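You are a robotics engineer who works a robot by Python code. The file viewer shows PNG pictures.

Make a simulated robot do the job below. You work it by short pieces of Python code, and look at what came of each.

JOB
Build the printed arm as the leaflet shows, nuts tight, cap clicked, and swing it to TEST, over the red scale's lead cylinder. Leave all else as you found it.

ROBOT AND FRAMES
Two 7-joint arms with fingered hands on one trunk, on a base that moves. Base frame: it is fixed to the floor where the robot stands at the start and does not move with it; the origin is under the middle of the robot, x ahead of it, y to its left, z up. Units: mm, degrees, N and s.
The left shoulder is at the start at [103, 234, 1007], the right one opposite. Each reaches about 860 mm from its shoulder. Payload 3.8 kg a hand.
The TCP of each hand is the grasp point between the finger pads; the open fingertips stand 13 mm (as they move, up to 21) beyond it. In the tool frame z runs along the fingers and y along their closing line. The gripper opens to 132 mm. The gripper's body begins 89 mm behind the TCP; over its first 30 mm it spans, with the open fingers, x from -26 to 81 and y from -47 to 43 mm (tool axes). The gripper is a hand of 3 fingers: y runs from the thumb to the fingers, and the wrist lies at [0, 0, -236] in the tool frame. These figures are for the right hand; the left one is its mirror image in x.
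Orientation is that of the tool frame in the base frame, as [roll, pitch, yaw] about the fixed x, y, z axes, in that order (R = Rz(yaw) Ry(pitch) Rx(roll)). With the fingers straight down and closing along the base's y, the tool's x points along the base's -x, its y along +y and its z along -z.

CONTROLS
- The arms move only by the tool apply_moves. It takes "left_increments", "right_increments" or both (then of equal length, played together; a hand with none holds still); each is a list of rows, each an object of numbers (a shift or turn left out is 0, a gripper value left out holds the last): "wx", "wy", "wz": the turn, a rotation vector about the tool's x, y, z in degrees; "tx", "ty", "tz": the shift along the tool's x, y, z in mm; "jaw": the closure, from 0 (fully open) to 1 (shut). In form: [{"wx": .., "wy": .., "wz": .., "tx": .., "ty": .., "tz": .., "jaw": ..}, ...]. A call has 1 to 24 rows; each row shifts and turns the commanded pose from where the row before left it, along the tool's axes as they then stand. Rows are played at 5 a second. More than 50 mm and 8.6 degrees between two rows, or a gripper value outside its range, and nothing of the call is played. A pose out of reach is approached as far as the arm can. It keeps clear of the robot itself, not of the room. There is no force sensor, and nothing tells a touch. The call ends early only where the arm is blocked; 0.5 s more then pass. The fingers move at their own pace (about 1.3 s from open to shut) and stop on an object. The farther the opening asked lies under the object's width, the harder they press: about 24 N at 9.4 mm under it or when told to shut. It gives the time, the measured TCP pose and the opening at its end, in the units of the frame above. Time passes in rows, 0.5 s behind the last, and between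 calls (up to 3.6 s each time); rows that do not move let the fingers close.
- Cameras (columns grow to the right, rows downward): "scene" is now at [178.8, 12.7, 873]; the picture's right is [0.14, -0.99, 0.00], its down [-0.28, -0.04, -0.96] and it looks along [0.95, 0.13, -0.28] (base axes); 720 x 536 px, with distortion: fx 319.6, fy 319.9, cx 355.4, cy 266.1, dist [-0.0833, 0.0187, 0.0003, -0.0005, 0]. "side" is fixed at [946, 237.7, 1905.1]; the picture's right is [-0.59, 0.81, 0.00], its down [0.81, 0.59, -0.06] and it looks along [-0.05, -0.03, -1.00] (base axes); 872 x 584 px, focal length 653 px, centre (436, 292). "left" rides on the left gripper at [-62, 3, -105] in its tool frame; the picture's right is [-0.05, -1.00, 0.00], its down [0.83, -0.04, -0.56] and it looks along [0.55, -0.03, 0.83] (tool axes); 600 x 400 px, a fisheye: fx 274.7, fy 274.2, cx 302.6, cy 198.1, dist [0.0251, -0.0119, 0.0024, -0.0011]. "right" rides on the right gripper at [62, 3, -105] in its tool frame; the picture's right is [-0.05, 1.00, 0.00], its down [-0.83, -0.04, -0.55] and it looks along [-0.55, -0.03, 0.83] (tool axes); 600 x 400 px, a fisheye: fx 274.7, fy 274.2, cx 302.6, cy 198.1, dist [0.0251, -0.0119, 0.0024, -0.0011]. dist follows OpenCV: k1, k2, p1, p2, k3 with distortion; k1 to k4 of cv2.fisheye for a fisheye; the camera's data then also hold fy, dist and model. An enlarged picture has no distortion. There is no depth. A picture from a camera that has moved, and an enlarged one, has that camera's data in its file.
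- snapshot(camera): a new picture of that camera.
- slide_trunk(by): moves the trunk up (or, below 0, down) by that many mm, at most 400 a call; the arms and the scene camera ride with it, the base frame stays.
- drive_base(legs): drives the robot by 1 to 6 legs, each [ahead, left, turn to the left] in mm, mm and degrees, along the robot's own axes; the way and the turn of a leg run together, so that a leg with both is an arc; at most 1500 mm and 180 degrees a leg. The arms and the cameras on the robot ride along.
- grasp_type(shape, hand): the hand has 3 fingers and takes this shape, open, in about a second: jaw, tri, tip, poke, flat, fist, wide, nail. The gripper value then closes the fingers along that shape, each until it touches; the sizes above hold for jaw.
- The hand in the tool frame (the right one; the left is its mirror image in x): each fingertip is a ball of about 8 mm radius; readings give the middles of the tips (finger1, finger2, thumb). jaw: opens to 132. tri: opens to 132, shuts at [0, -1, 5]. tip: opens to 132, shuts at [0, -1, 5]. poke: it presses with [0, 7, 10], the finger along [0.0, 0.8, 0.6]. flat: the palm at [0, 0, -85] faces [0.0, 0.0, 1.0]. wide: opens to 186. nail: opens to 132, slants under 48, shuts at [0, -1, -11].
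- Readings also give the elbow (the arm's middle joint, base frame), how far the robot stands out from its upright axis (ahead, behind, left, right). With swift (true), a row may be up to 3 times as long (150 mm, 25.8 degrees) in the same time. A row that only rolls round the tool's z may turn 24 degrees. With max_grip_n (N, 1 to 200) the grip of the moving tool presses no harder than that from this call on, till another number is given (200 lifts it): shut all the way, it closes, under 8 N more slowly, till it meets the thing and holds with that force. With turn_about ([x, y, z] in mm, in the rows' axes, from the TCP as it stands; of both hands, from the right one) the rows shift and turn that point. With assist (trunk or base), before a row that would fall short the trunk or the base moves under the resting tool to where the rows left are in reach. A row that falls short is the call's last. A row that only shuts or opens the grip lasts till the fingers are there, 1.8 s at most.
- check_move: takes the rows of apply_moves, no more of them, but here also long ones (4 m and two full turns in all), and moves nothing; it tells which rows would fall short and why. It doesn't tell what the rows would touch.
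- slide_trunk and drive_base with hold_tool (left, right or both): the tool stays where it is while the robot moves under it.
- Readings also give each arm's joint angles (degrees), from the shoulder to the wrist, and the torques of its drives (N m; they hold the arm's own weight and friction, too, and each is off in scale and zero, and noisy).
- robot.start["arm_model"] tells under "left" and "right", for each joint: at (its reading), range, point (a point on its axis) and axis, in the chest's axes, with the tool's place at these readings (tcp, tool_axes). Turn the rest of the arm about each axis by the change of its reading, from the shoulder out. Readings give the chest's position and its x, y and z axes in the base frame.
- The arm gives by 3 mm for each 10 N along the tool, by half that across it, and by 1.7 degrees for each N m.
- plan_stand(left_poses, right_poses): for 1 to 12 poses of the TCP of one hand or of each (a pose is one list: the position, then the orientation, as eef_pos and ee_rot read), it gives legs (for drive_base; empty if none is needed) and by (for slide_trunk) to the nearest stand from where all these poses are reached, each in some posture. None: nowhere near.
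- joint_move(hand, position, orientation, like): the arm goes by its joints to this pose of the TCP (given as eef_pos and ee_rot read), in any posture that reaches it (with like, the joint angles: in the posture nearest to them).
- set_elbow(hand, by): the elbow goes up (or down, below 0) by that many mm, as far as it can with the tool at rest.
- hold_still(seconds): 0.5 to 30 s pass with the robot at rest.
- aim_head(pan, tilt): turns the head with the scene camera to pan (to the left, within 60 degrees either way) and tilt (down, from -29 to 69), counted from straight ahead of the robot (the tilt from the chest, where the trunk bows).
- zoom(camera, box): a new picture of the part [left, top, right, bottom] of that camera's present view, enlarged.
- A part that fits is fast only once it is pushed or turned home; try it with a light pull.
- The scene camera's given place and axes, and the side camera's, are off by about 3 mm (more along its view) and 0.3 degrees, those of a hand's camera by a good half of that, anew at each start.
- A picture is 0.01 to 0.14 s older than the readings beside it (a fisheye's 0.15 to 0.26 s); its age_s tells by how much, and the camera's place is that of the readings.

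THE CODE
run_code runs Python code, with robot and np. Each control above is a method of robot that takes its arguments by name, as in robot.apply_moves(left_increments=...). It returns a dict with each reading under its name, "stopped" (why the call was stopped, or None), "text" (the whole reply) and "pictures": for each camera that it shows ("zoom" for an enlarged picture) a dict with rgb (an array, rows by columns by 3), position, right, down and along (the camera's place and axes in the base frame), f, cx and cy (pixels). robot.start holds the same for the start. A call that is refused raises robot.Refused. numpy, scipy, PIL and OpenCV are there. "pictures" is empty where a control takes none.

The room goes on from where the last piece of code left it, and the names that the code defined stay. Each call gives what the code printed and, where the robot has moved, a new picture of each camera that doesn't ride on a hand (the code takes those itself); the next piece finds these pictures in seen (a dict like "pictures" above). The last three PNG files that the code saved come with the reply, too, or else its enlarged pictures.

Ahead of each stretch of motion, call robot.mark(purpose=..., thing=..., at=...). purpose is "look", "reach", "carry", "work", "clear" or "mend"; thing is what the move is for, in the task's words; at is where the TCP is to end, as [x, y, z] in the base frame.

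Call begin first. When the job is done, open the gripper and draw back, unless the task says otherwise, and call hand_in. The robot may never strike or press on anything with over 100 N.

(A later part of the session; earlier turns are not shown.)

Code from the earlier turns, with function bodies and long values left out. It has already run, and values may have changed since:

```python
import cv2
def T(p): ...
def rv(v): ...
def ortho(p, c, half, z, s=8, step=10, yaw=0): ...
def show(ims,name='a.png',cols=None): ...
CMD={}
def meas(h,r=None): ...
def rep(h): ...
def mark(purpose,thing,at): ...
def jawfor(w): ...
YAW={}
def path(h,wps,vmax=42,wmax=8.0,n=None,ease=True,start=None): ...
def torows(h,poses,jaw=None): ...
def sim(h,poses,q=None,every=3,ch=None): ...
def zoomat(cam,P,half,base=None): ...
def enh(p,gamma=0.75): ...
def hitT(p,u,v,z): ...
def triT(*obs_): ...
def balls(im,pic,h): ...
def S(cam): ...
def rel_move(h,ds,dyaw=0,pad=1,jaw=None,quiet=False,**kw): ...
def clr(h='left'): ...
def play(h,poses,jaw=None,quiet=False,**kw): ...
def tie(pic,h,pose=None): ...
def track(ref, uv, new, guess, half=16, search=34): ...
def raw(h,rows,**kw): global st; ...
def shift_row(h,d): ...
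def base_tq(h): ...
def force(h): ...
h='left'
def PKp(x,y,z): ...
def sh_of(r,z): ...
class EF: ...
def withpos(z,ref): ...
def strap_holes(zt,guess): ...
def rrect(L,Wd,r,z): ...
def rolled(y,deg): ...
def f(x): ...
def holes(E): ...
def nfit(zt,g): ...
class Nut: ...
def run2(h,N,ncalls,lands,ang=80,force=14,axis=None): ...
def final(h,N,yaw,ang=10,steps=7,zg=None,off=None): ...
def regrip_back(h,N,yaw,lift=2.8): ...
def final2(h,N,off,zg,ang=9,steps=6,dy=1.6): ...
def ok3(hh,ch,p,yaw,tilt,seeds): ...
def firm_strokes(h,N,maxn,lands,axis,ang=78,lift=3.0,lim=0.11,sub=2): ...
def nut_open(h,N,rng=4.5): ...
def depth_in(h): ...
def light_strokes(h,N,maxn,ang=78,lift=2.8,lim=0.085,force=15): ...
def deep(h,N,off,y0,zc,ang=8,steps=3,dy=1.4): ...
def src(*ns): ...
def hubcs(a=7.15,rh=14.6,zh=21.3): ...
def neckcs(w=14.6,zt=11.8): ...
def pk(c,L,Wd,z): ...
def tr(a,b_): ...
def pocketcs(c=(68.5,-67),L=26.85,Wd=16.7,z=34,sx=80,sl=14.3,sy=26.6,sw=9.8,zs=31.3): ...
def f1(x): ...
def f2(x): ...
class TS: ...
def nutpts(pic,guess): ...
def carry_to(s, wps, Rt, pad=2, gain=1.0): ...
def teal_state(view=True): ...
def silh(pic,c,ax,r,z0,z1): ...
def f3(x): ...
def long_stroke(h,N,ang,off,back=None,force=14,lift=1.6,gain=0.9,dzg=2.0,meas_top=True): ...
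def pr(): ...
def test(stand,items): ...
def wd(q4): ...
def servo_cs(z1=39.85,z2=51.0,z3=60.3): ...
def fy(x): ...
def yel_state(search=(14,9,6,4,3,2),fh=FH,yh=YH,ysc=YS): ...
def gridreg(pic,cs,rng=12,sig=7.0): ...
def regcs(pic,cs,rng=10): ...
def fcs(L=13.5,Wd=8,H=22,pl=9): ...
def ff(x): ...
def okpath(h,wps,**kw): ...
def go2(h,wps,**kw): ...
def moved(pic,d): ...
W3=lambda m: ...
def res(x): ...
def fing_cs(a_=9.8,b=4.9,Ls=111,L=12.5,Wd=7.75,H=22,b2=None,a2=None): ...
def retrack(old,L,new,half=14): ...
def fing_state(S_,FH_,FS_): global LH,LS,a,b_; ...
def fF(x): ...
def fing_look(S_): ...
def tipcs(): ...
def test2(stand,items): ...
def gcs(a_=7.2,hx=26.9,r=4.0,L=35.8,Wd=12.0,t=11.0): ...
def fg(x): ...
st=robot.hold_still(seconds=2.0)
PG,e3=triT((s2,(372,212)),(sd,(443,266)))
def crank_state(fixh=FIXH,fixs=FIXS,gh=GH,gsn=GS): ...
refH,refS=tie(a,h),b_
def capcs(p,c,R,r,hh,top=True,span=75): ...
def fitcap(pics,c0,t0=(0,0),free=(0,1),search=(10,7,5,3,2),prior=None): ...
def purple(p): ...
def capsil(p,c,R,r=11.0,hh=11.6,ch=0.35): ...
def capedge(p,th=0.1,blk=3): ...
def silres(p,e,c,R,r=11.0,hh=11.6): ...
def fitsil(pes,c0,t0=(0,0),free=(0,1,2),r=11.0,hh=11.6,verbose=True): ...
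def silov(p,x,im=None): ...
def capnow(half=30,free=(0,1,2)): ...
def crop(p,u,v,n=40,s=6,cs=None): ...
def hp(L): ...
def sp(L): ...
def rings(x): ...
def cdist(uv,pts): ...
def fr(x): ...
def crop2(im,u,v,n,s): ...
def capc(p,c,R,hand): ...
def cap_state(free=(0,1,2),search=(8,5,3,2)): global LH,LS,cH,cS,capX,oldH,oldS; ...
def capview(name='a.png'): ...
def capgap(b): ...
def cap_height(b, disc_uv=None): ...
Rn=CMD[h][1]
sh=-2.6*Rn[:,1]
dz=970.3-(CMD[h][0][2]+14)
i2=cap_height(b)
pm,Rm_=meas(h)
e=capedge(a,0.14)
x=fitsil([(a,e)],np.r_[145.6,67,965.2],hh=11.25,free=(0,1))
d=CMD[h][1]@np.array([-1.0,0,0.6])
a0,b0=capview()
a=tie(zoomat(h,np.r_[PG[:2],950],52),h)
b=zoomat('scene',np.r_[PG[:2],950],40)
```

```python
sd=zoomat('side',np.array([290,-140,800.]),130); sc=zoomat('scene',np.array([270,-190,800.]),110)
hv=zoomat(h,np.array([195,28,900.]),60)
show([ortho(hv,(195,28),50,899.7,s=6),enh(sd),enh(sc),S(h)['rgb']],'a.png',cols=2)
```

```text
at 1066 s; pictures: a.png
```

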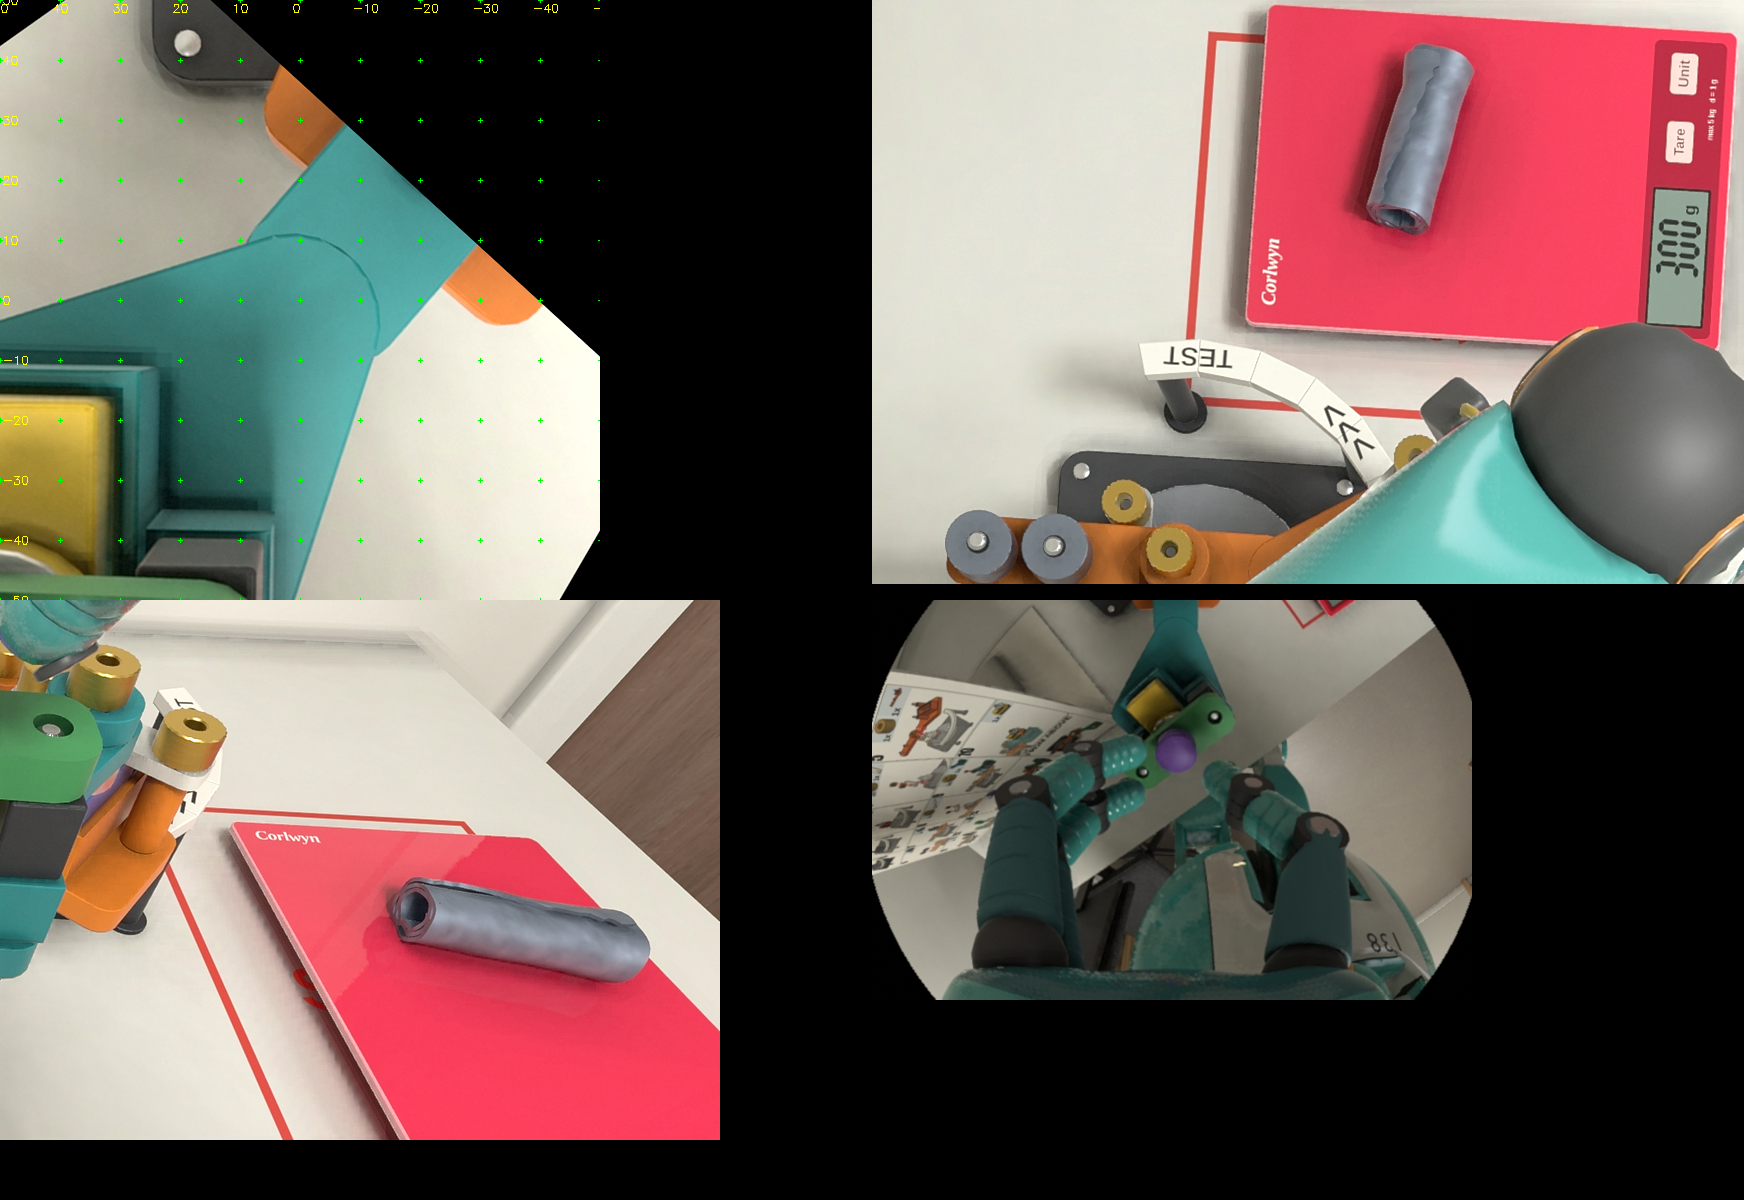

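```python
e1=triT((sd,(526,217)),(sc,(413,310))); e2=triT((sd,(566,62)),(sc,(634,347))); print(e1,e2); CY=(e1[0]+e2[0])/2; print('cyl mid',CY)
C0=np.array([329.9,-1.4])
def pol(p): d=np.array(p[:2])-C0; return np.round([np.hypot(*d),np.degrees(np.arctan2(d[1],d[0]))%360],1)
print('cyl',pol(CY),pol(e1[0]),pol(e2[0]))
for nm,uv in [('T',(356,360)),('TEST mid',(327,357)),('T2',(298,356)),('rail end',(270,361))]: p=hitT(sd,*uv,833); print(nm,p.round(1),pol(p))
p=hitT(sd,314,413,762); print('post',p.round(1),pol(p))
print('cw',pol(hitT(sd,105,541,872)),'hub',hitT(sd,297,550,872),'gripper',pol([145.9,68.0]))
s0=np.asarray(robot.start['pictures']['side']['rgb']); s1=np.asarray(S('side')['rgb'])
show([cv2.resize(s0[0:260,220:540],None,fx=3,fy=3,interpolation=cv2.INTER_CUBIC),cv2.resize(s1[0:260,220:540],None,fx=3,fy=3,interpolation=cv2.INTER_CUBIC)],'a.png')
```

```text
(array([ 253.37, -180.96,  789.76]), array([0.08, 0.08])) (array([ 237.83, -253.97,  794.  ]), array([2.97, 2.97]))
cyl mid [ 245.6  -217.47  791.88]
cyl [231.9 248.7] [195.2 246.9] [268.8 250. ]
T [317.9 -95.1 833. ] [ 94.5 262.7]
TEST mid [330.5 -95.6 833. ] [ 94.2 270.3]
T2 [343.  -95.2 833. ] [ 94.7 277.9]
rail end [354.9 -92.2 833. ] [ 94.2 285.4]
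post [346.8 -94.3 762. ] [ 94.4 280.3]
cw [79.7  2.3] hub [330.07   0.34 872.  ] gripper [196.7 159.3]
at 1066 s; pictures: a.png
```

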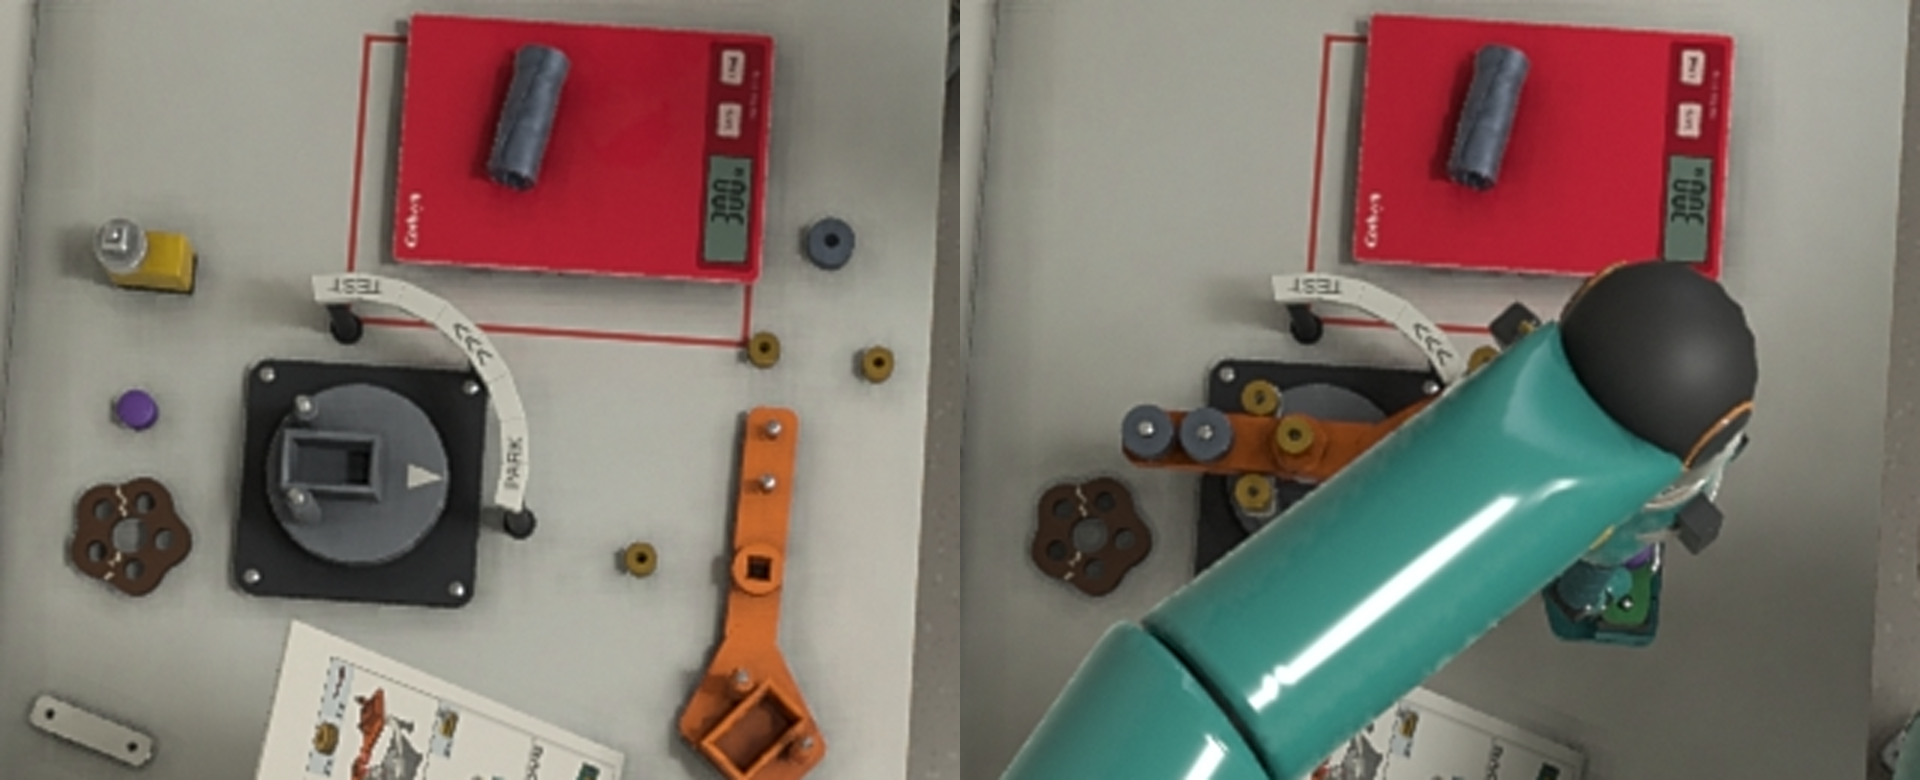

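```python
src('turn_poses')
print('right hand',T(st['right_eef_pos']).round(0))
u=np.array([np.cos(np.radians(138.6)),np.sin(np.radians(138.6))]); NK=np.r_[np.array([224.8,0.6])+27*u,900.3]; YN=-41.4
wps=[(np.array([178,40,992.]),YN,(0.7,-0.7)),(np.r_[NK[:2]+[-2,1],965.],YN,(0,0)),(np.r_[NK[:2],925.],YN,(0,0)),(NK,YN,(0,0))]
poses,y=path(h,wps,vmax=25); q=sim(h,poses,every=2)
def arcposes(p,R,ang,n):
    w=np.ones(n); k=min(3,n//2); w[:k]=np.linspace(0.3,0.85,k); w[n-k:]=np.linspace(0.85,0.3,k); a=np.cumsum(w)/w.sum()*ang
    return [(np.r_[C0,0]+rv([0,0,t])@(p-np.r_[C0,0]),rv([0,0,t])@R) for t in a]
sim(h,arcposes(*poses[-1],90,20),q=q,every=3)
```

```text
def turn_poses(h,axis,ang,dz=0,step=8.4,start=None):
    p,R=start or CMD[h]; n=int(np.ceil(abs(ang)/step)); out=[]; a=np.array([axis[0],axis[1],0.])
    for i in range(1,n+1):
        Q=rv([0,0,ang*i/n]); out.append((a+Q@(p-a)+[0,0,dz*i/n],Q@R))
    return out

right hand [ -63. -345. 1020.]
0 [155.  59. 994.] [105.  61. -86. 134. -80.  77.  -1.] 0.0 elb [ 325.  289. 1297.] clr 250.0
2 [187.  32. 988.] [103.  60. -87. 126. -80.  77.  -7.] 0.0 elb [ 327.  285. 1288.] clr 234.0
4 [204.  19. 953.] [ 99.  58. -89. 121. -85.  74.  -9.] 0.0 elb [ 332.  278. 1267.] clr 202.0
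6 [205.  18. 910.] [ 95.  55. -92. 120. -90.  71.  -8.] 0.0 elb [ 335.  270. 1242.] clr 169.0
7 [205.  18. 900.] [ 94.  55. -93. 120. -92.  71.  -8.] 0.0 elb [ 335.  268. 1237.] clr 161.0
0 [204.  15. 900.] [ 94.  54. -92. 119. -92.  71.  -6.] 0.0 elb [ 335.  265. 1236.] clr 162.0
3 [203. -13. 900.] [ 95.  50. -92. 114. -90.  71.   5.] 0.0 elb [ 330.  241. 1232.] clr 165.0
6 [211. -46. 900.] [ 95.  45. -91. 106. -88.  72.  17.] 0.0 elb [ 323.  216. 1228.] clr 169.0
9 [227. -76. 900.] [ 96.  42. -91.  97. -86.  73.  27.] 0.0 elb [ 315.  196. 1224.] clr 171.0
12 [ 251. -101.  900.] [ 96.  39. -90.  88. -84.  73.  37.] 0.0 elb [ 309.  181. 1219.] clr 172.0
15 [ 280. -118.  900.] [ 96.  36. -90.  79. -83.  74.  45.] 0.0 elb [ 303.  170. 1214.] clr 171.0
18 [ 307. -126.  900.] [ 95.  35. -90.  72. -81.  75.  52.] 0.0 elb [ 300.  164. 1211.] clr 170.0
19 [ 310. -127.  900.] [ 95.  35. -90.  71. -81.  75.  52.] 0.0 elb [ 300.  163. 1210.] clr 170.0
at 1066 s; pictures: none, as the robot has not moved
```

```python
mark('reach','printed arm (teal neck)',NK)
wps=[(np.array([180,39,992.]),YN,(0.7,-0.7)),(np.r_[NK[:2]+[-2,1],965.],YN,(0,0)),(np.r_[NK[:2],928.],YN,(0,0))]
go2(h,wps,vmax=25,jaw=[None,jawfor(44)],pad=2,max_grip_n=15)
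hv=tie(zoomat(h,np.r_[NK[:2],900],55),h); sc=zoomat('scene',np.r_[NK[:2],910],60)
im=ortho(hv,NK[:2],45,899.7,s=7,yaw=YN)
show([im,balls(enh(hv),hv,h),enh(sc)],'a.png',cols=2)
```

```text
6 every row is in reach
left p [205.2  17.2 928.6] yaw -41.5 zax [ 0. -0. -1.] err [ 0.6 -1.3  0.6] [-0.1 -0.1 -0.1] w 43.4 t 1067.9 stopped None
   q [97.4, 56.6, -90.7, 120.6, -87.8, 72.6, -9.0] elb [ 333.  270. 1254.] tips [[-11.8, 30.2, 4.6], [11.7, 30.3, 5.5], [-0.1, -31.0, 3.7]]
at 1068 s; pictures: scene, side, a.png
```

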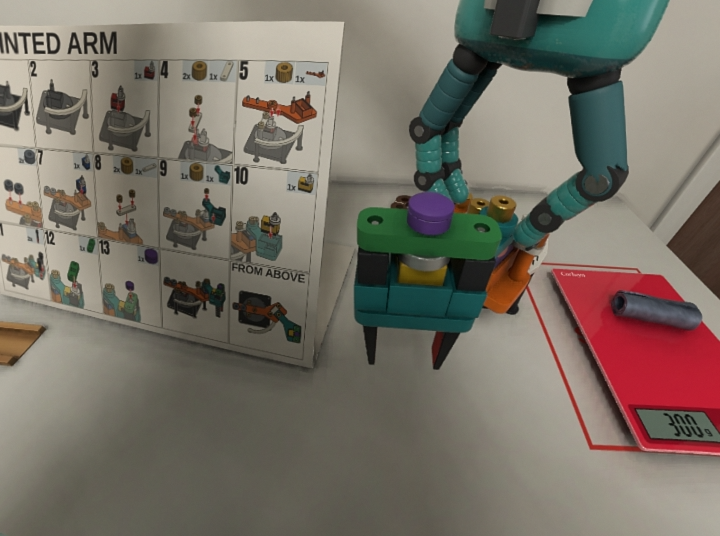

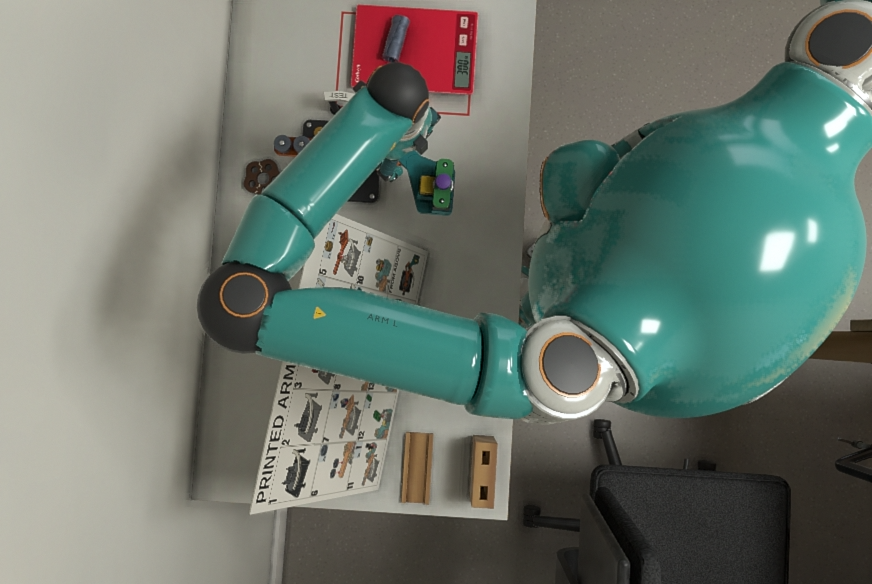

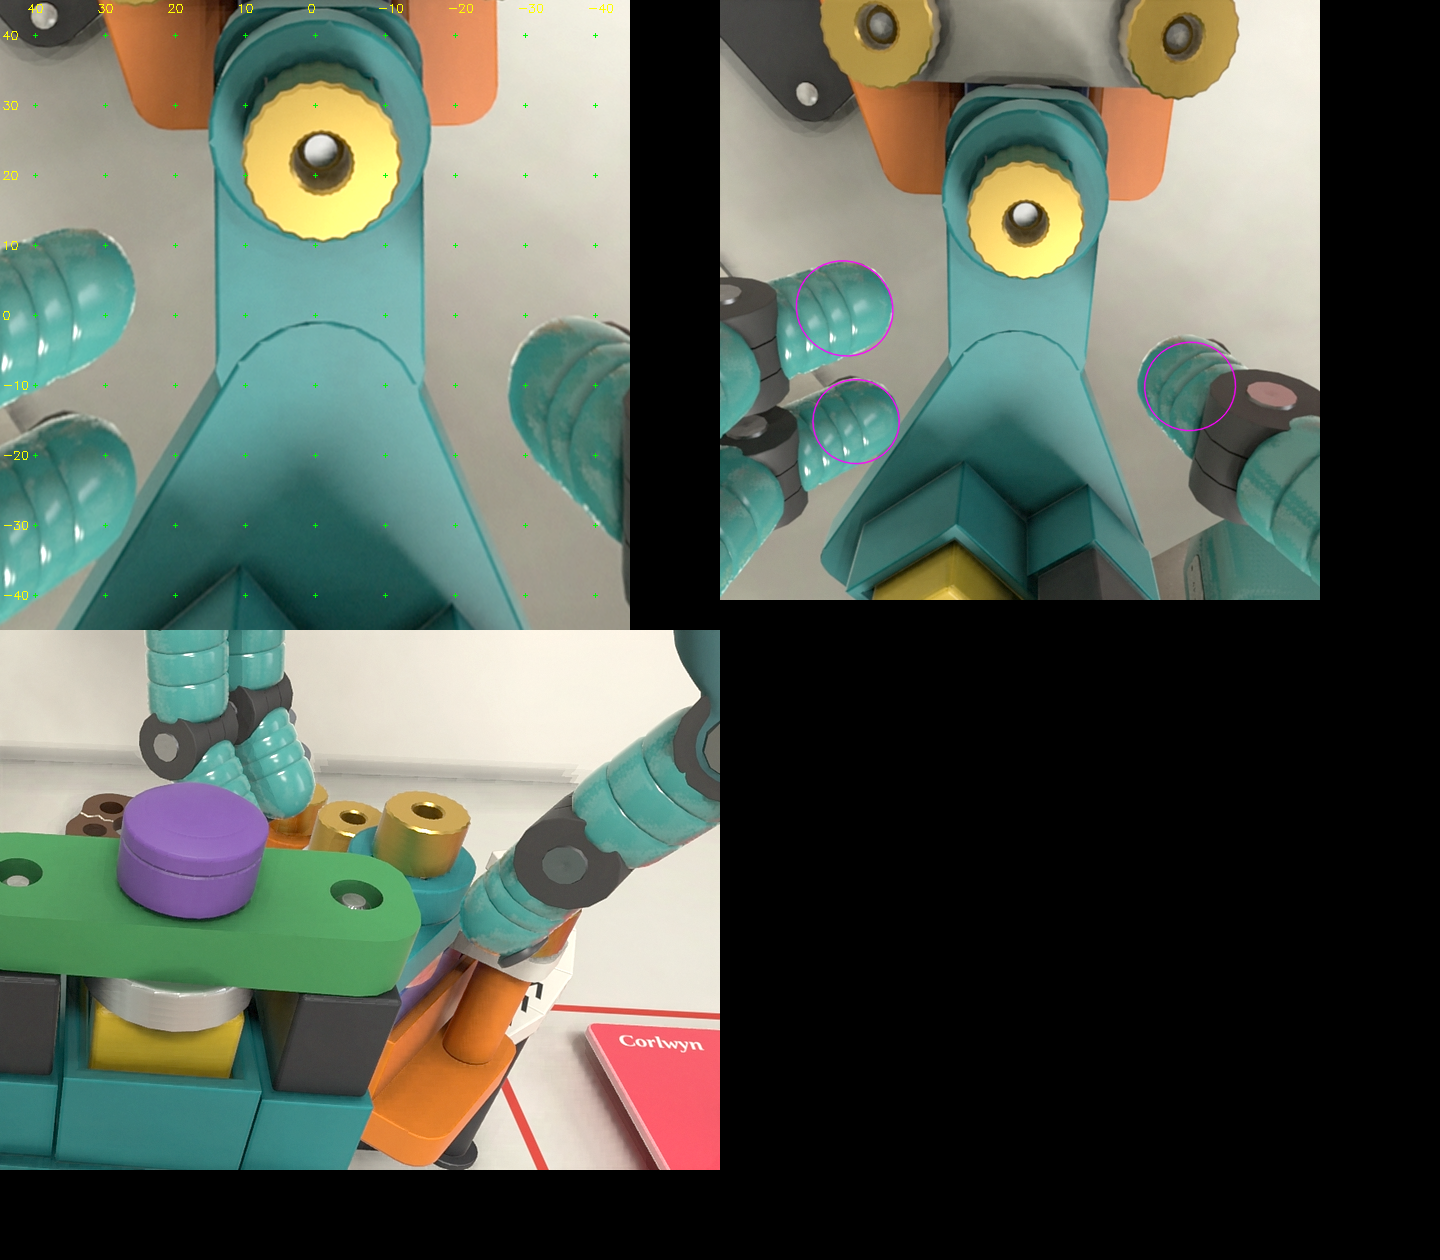

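```python
Rn=CMD[h][1]; NK2=NK.copy(); NK2[:2]+=-3*u+0.3*Rn[:2,1]
go2(h,[(NK2+[0,0,10],YN,(0,0)),(NK2,YN,(0,0))],vmax=12,jaw=[None,None,None,jawfor(35)],pad=2); base_tq(h)
hv=tie(zoomat(h,np.r_[NK[:2],900],55),h); sc=zoomat('scene',np.r_[NK[:2],905],50); hv0=hv
show([enh(hv),enh(sc)],'a.png',cols=2); print(clr())
```

```text
4 every row is in reach
left p [207.9  16.6 899. ] yaw -41.5 zax [ 0. -0. -1.] err [ 0.9 -0.1 -1.3] [-0.1 -0.  -0.1] w 34.1 t 1069.3 stopped None
   q [94.4, 55.3, -92.3, 119.5, -91.6, 70.7, -8.7] elb [ 335.  266. 1234.] tips [[-11.6, 24.5, 5.3], [11.8, 23.7, 5.0], [-0.4, -26.2, 4.1]]
159.54659081819273
at 1069 s; pictures: scene, side, a.png
```

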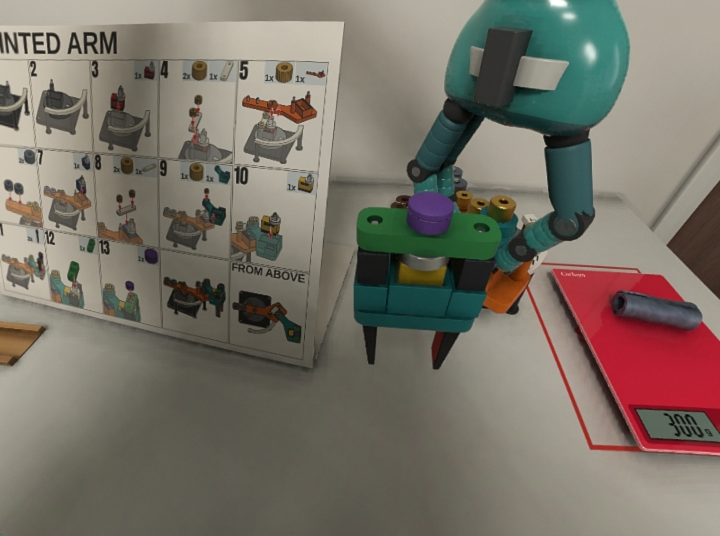

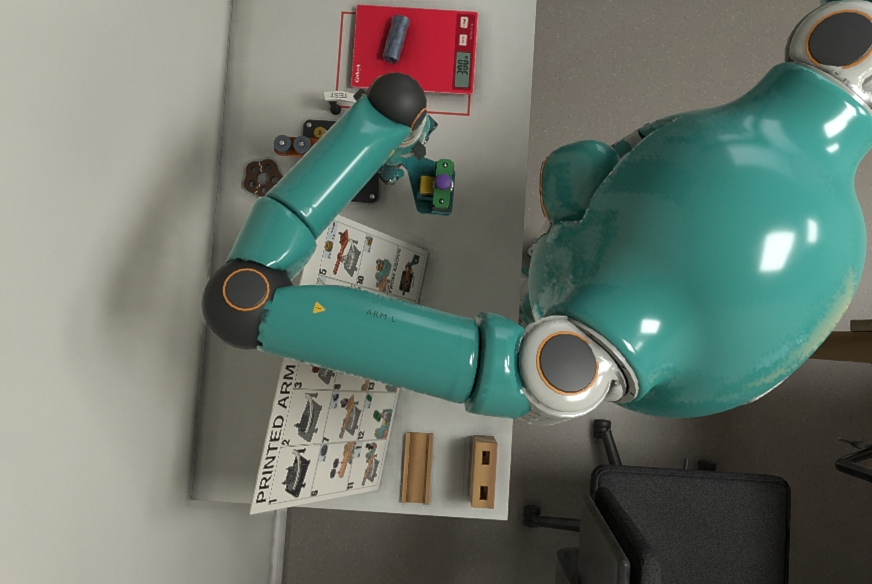

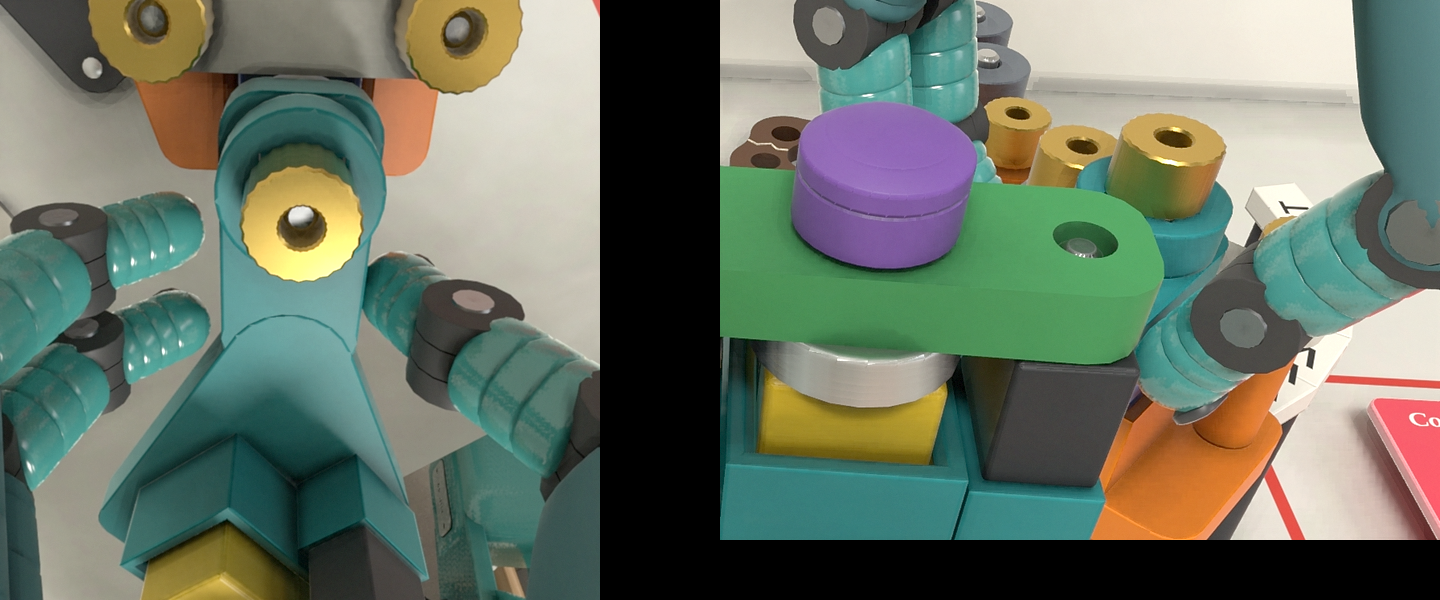

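```python
def swing(ang,n,pad=0,ein=True,eout=True):
    p,R=CMD[h]; w=np.ones(n); k=min(3,n//2)
    if ein: w[:k]=np.linspace(0.35,0.85,k)
    if eout: w[n-k:]=np.linspace(0.85,0.3,k)
    a=np.cumsum(w)/w.sum()*ang; c=np.r_[C0,0]
    ps=[(c+rv([0,0,t])@(p-c),rv([0,0,t])@R) for t in a]; ps+=[ps[-1]]*pad
    t=robot.check_move(**{h+'_increments':torows(h,ps)})['text'].split('\n')[0]; assert 'every row' in t,t
    play(h,ps); YAW[h]+=ang
c=np.r_[C0,0]; mark('work','printed arm to TEST',c+rv([0,0,91])@(CMD[h][0]-c))
swing(8,4,eout=False); print(force(h).round(1))
hv=tie(zoomat(h,meas(h)[0],55),h); show([enh(hv0),enh(hv)],'a.png')
```

```text
left p [206.7   2.1 898.8] yaw -33.6 zax [-0.  0. -1.] err [ 1.   2.7 -1.5] [ 0.1  0.  -0.2] w 37.1 t 1070.9 stopped None
   q [95.2, 52.6, -92.8, 116.4, -90.6, 70.5, -1.2] elb [ 332.  251. 1237.] tips [[-11.1, 26.8, 5.2], [11.6, 28.8, 5.5], [-0.2, -27.6, 4.3]]
[-1.3 -3.8  2.3]
at 1071 s; pictures: scene, side, a.png
```

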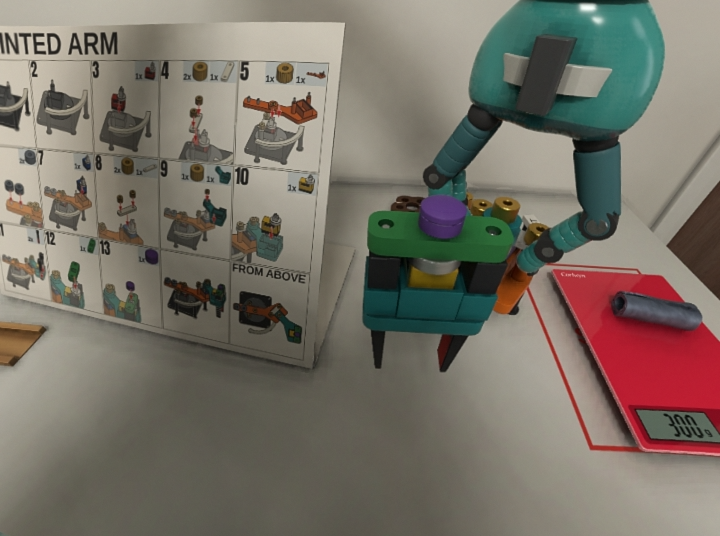

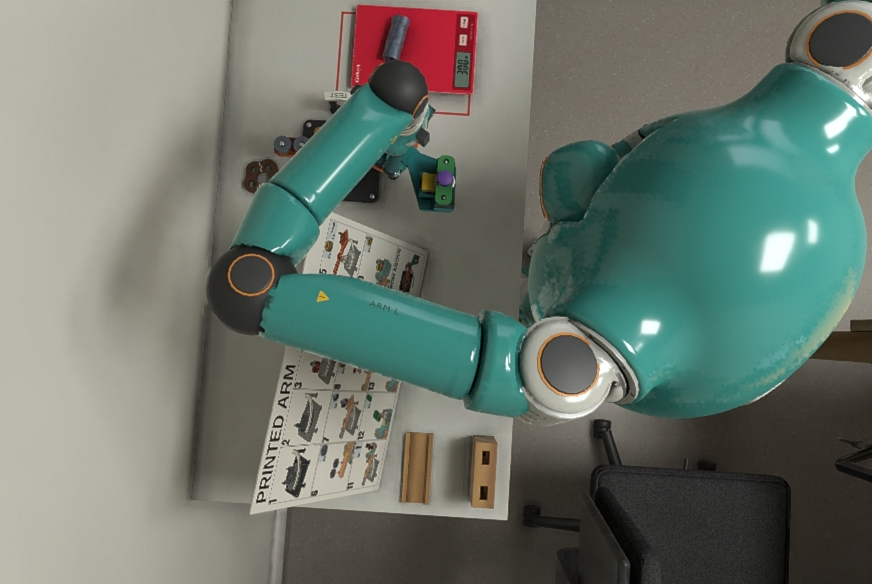

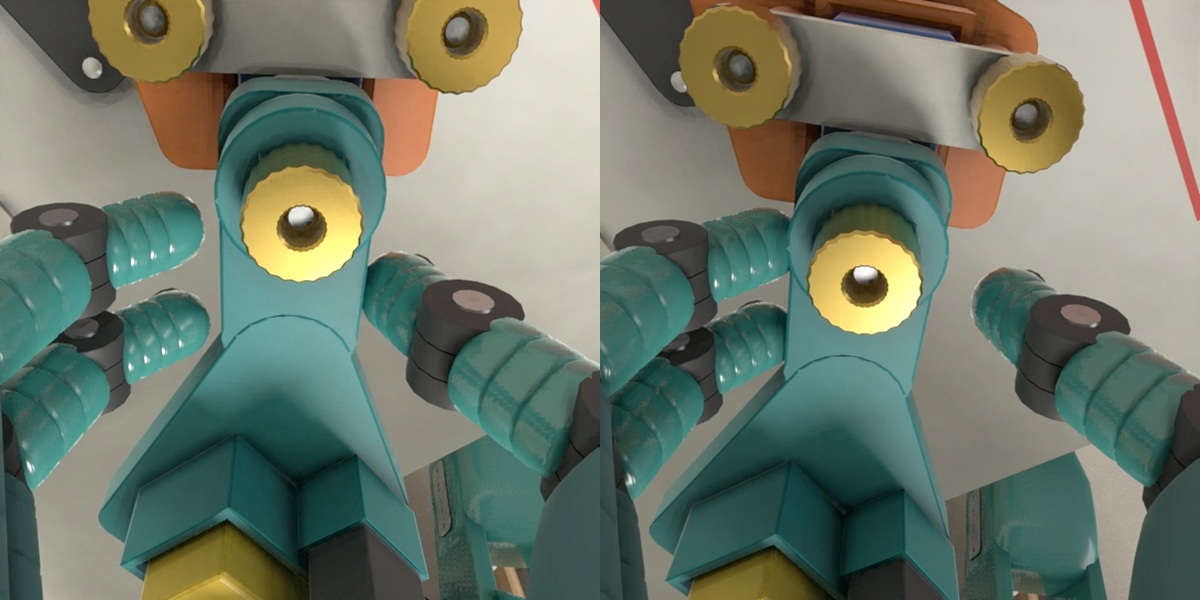

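```python
hv1=tie(zoomat(h,np.r_[222,0,900],55),h)
o0=ortho(hv0,(222,0),50,899.7,s=9,yaw=YN); o1=ortho(hv1,(222,-4),50,899.7,s=9,yaw=YN)
show([o0,o1],'a.png')
sc1=zoomat('scene',np.r_[190,20,880],110); sd1=zoomat('side',np.r_[280,20,870],130)
show([enh(sc1),enh(sd1)],'b.png')
```

```text
at 1071 s; pictures: a.png, b.png
```

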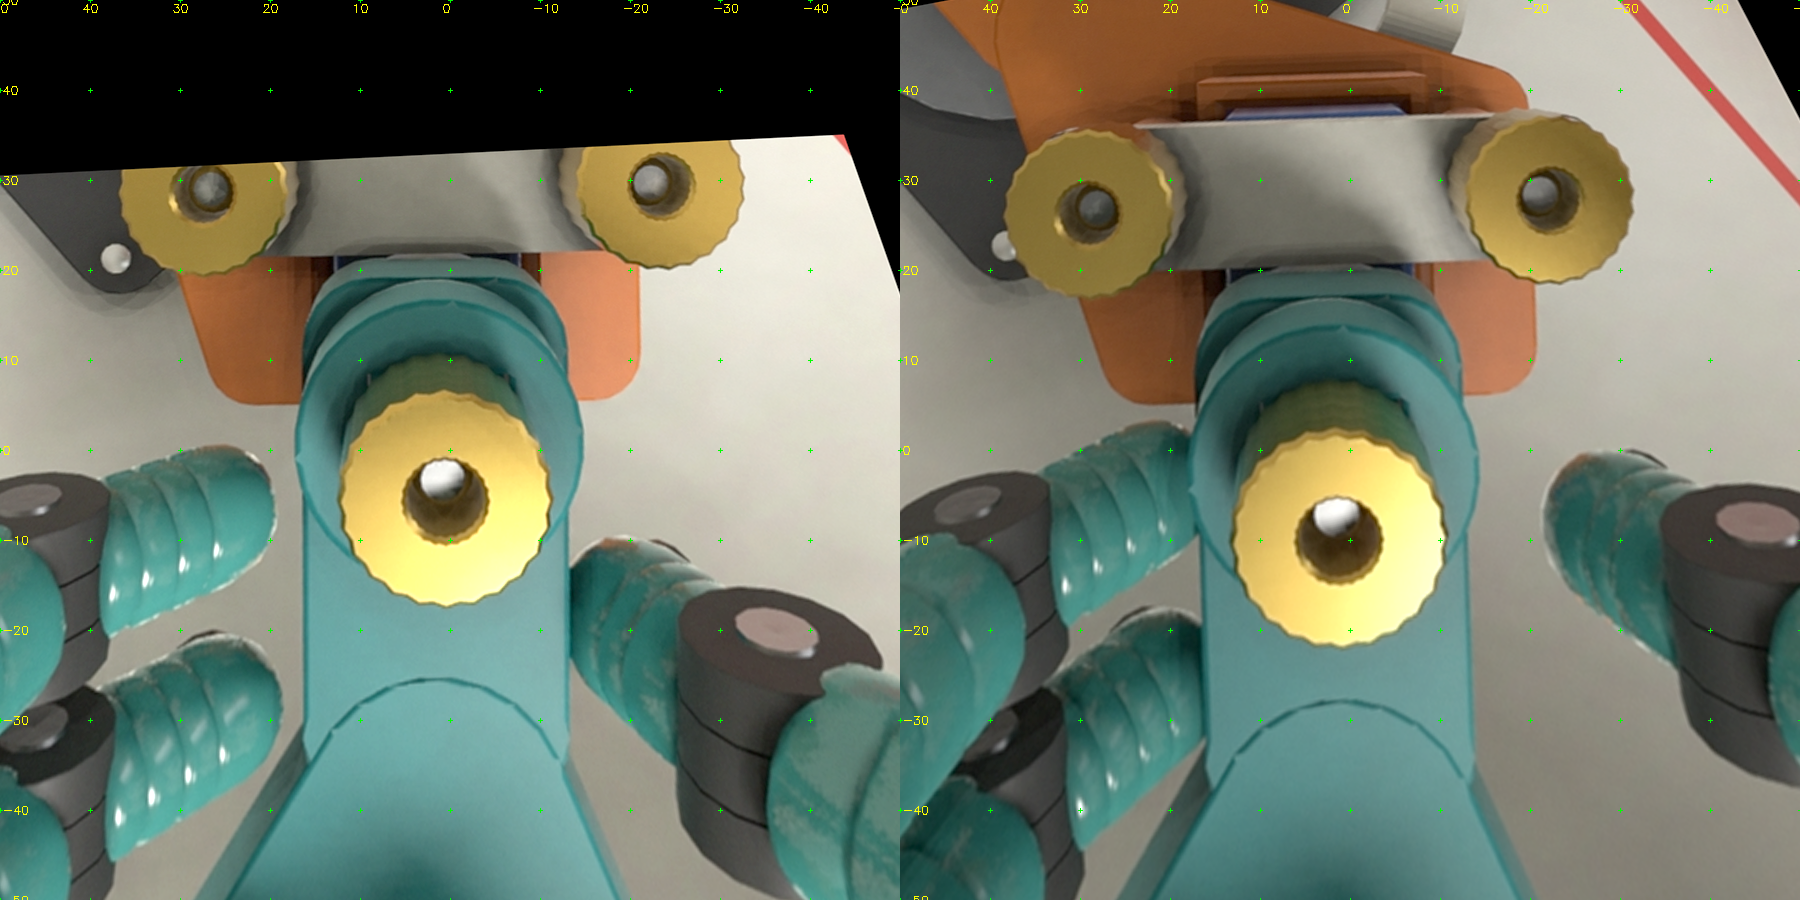

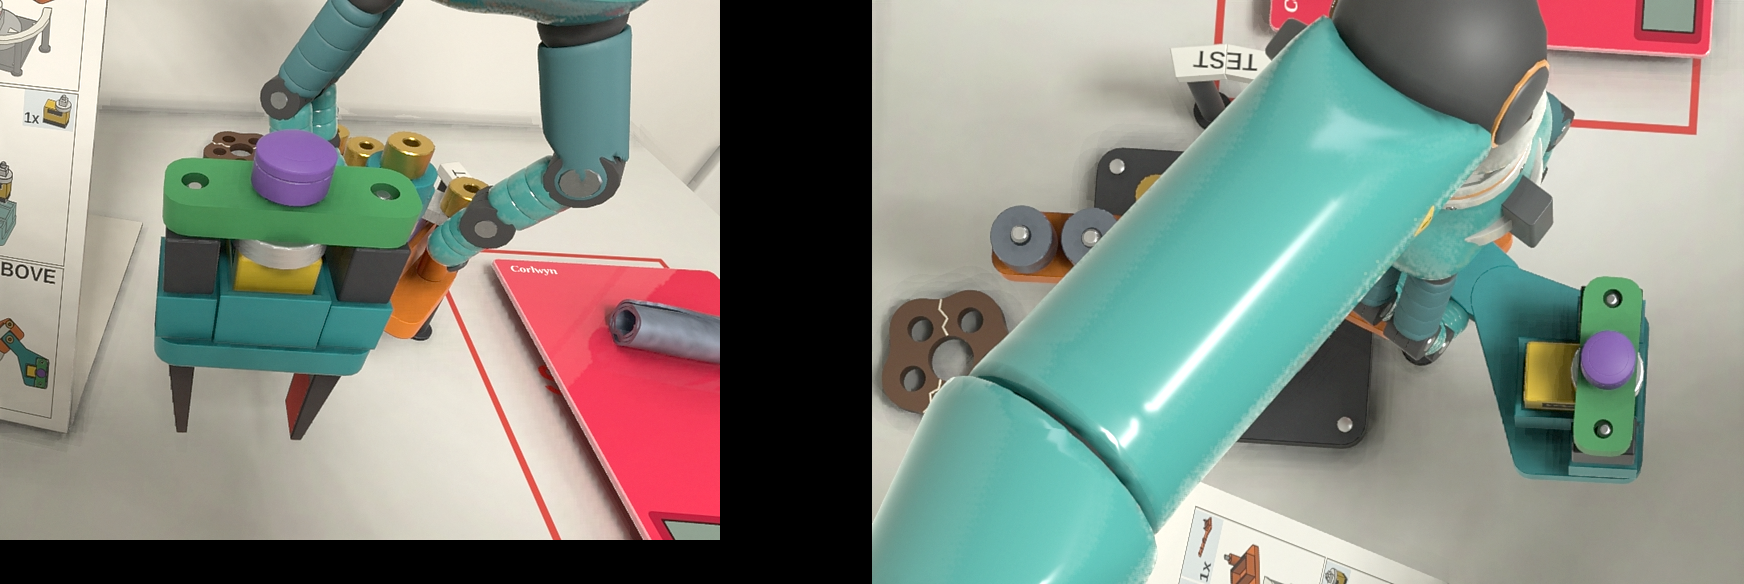

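```python
print('cw',pol(hitT(sd1,147,234,872)))
def swing(ang,n,pad=0,ein=True,eout=True,dz=0):
    p,R=CMD[h]; w=np.ones(n); k=min(3,n//2)
    if ein: w[:k]=np.linspace(0.35,0.85,k)
    if eout: w[n-k:]=np.linspace(0.85,0.3,k)
    s=np.cumsum(w)/w.sum(); c=np.r_[C0,0]
    ps=[(c+rv([0,0,t*ang])@(p-c)+[0,0,dz*t],rv([0,0,t*ang])@R) for t in s]; ps+=[ps[-1]]*pad
    t=robot.check_move(**{h+'_increments':torows(h,ps)})['text'].split('\n')[0]; assert 'every row' in t,t
    play(h,ps); YAW[h]+=ang
swing(4.5,3,ein=False,eout=False,dz=2.0); print(force(h).round(1))
hv1=tie(zoomat(h,np.r_[222,-10,900],55),h); sd1=zoomat('side',np.r_[280,20,870],130)
show([ortho(hv1,(222,-12),50,899.7,s=8,yaw=YN),enh(sd1)],'a.png')
```

```text
cw [80.   3.1]
left p [206.7  -7.1 900.2] yaw -29.2 zax [ 0.  0. -1.] err [ 0.7  3.3 -2.1] [ 0.2 -0.2 -0.3] w 34.6 t 1071.9 stopped None
   q [95.5, 51.1, -92.4, 114.6, -90.0, 71.1, 2.7] elb [ 332.  248. 1234.] tips [[-12.4, 24.8, 5.4], [12.3, 25.9, 5.2], [-0.2, -27.6, 4.3]]
[-2.8 -3.4  5.7]
at 1072 s; pictures: scene, side, a.png
```

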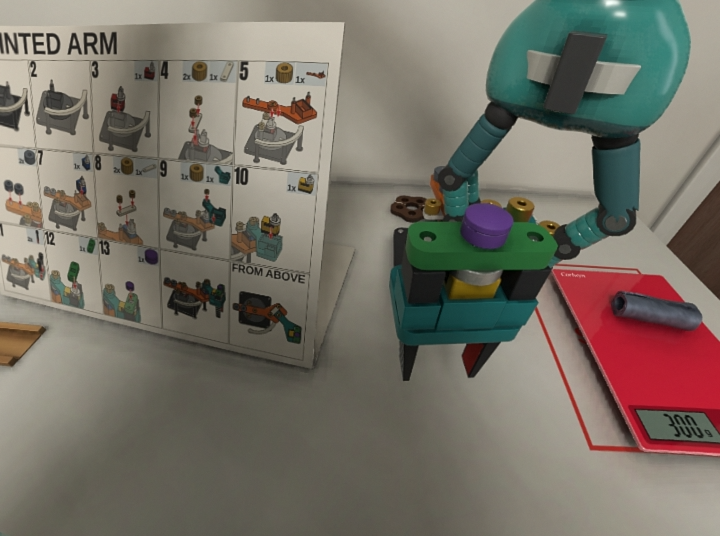

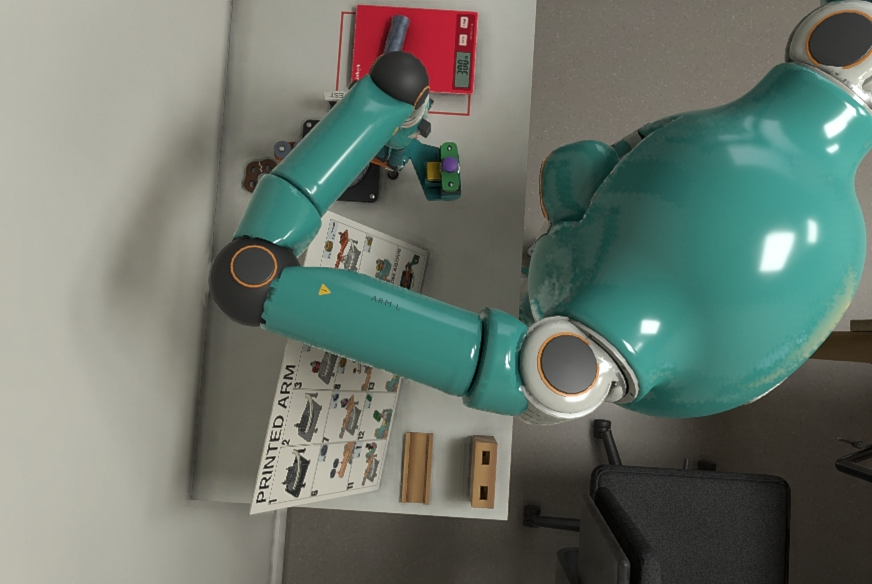

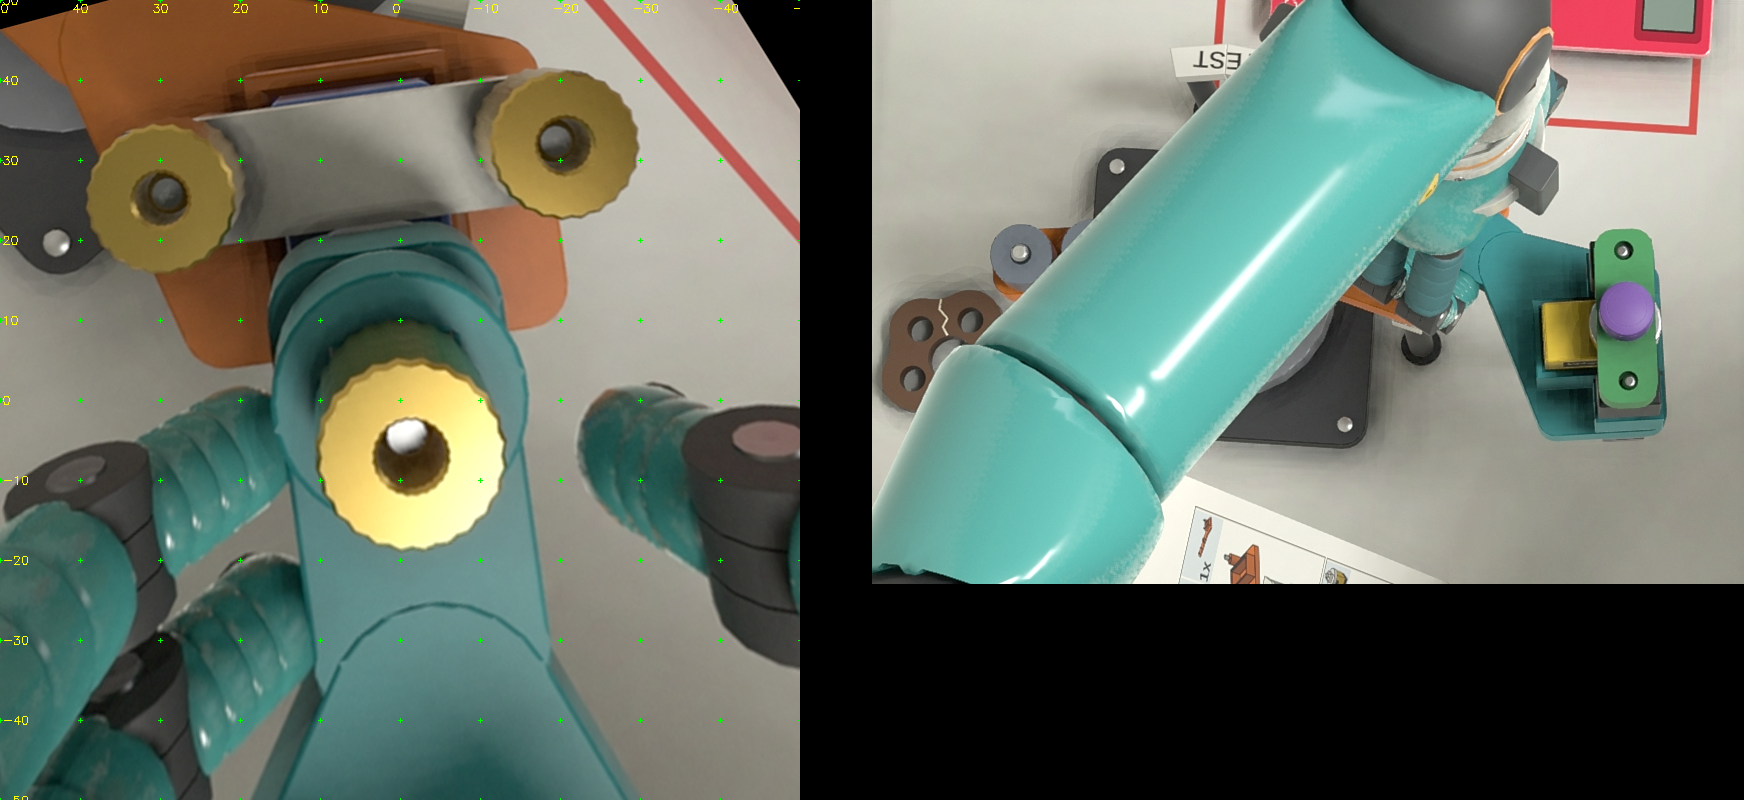

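```python
def from_ortho(pic,c,half,z,s,yaw,px,z2):
    a=half-px[1]/s; b=half-px[0]/s; P=np.r_[np.array(c)+(rv([0,0,yaw])@[a,b,0])[:2],z]; o=T(pic['position']); return o+(P-o)*(z2-o[2])/(z-o[2])
hub=from_ortho(hv1,(222,-12),50,899.7,8,YN,(411,457),922.8); hub0=from_ortho(hv0,(222,0),50,899.7,9,YN,(446,501),922.8); print(hub0.round(1),pol(hub0),hub.round(1),pol(hub),'cw',pol(hitT(sd1,148,253,872)))
rest=269.5-pol(hub)[1]-4; print(rest); assert 70<rest<85
swing(rest,18,pad=1,dz=-0.8); print('clr',clr())
hv1=tie(zoomat(h,meas(h)[0]+[0,0,0],60),h); sd1=zoomat('side',np.r_[300,-80,870],150); sc1=zoomat('scene',np.r_[280,-130,850],150)
show([enh(hv1),enh(sd1),enh(sc1),S(h)['rgb']],'a.png',cols=2)
```

```text
[226.4  -1.5 922.8] [103.5 180.1] [225.7 -14.1 922.8] [105.  186.9] cw [79.8  9.2]
78.6
left p [ 312.1 -123.5  899.6] yaw 49.4 zax [-0.01  0.01 -1.  ] err [-2.1  1.2 -1.9] [ 0.6  0.4 -0.3] w 36.1 t 1076.3 stopped None
   q [96.0, 35.0, -91.3, 70.5, -79.8, 74.9, 52.2] elb [ 298.  165. 1210.] tips [[-12.4, 24.8, 5.4], [11.5, 24.5, 5.4], [-0.2, -27.6, 4.3]]
clr 171.1885663916976
at 1076 s; pictures: scene, side, a.png
```

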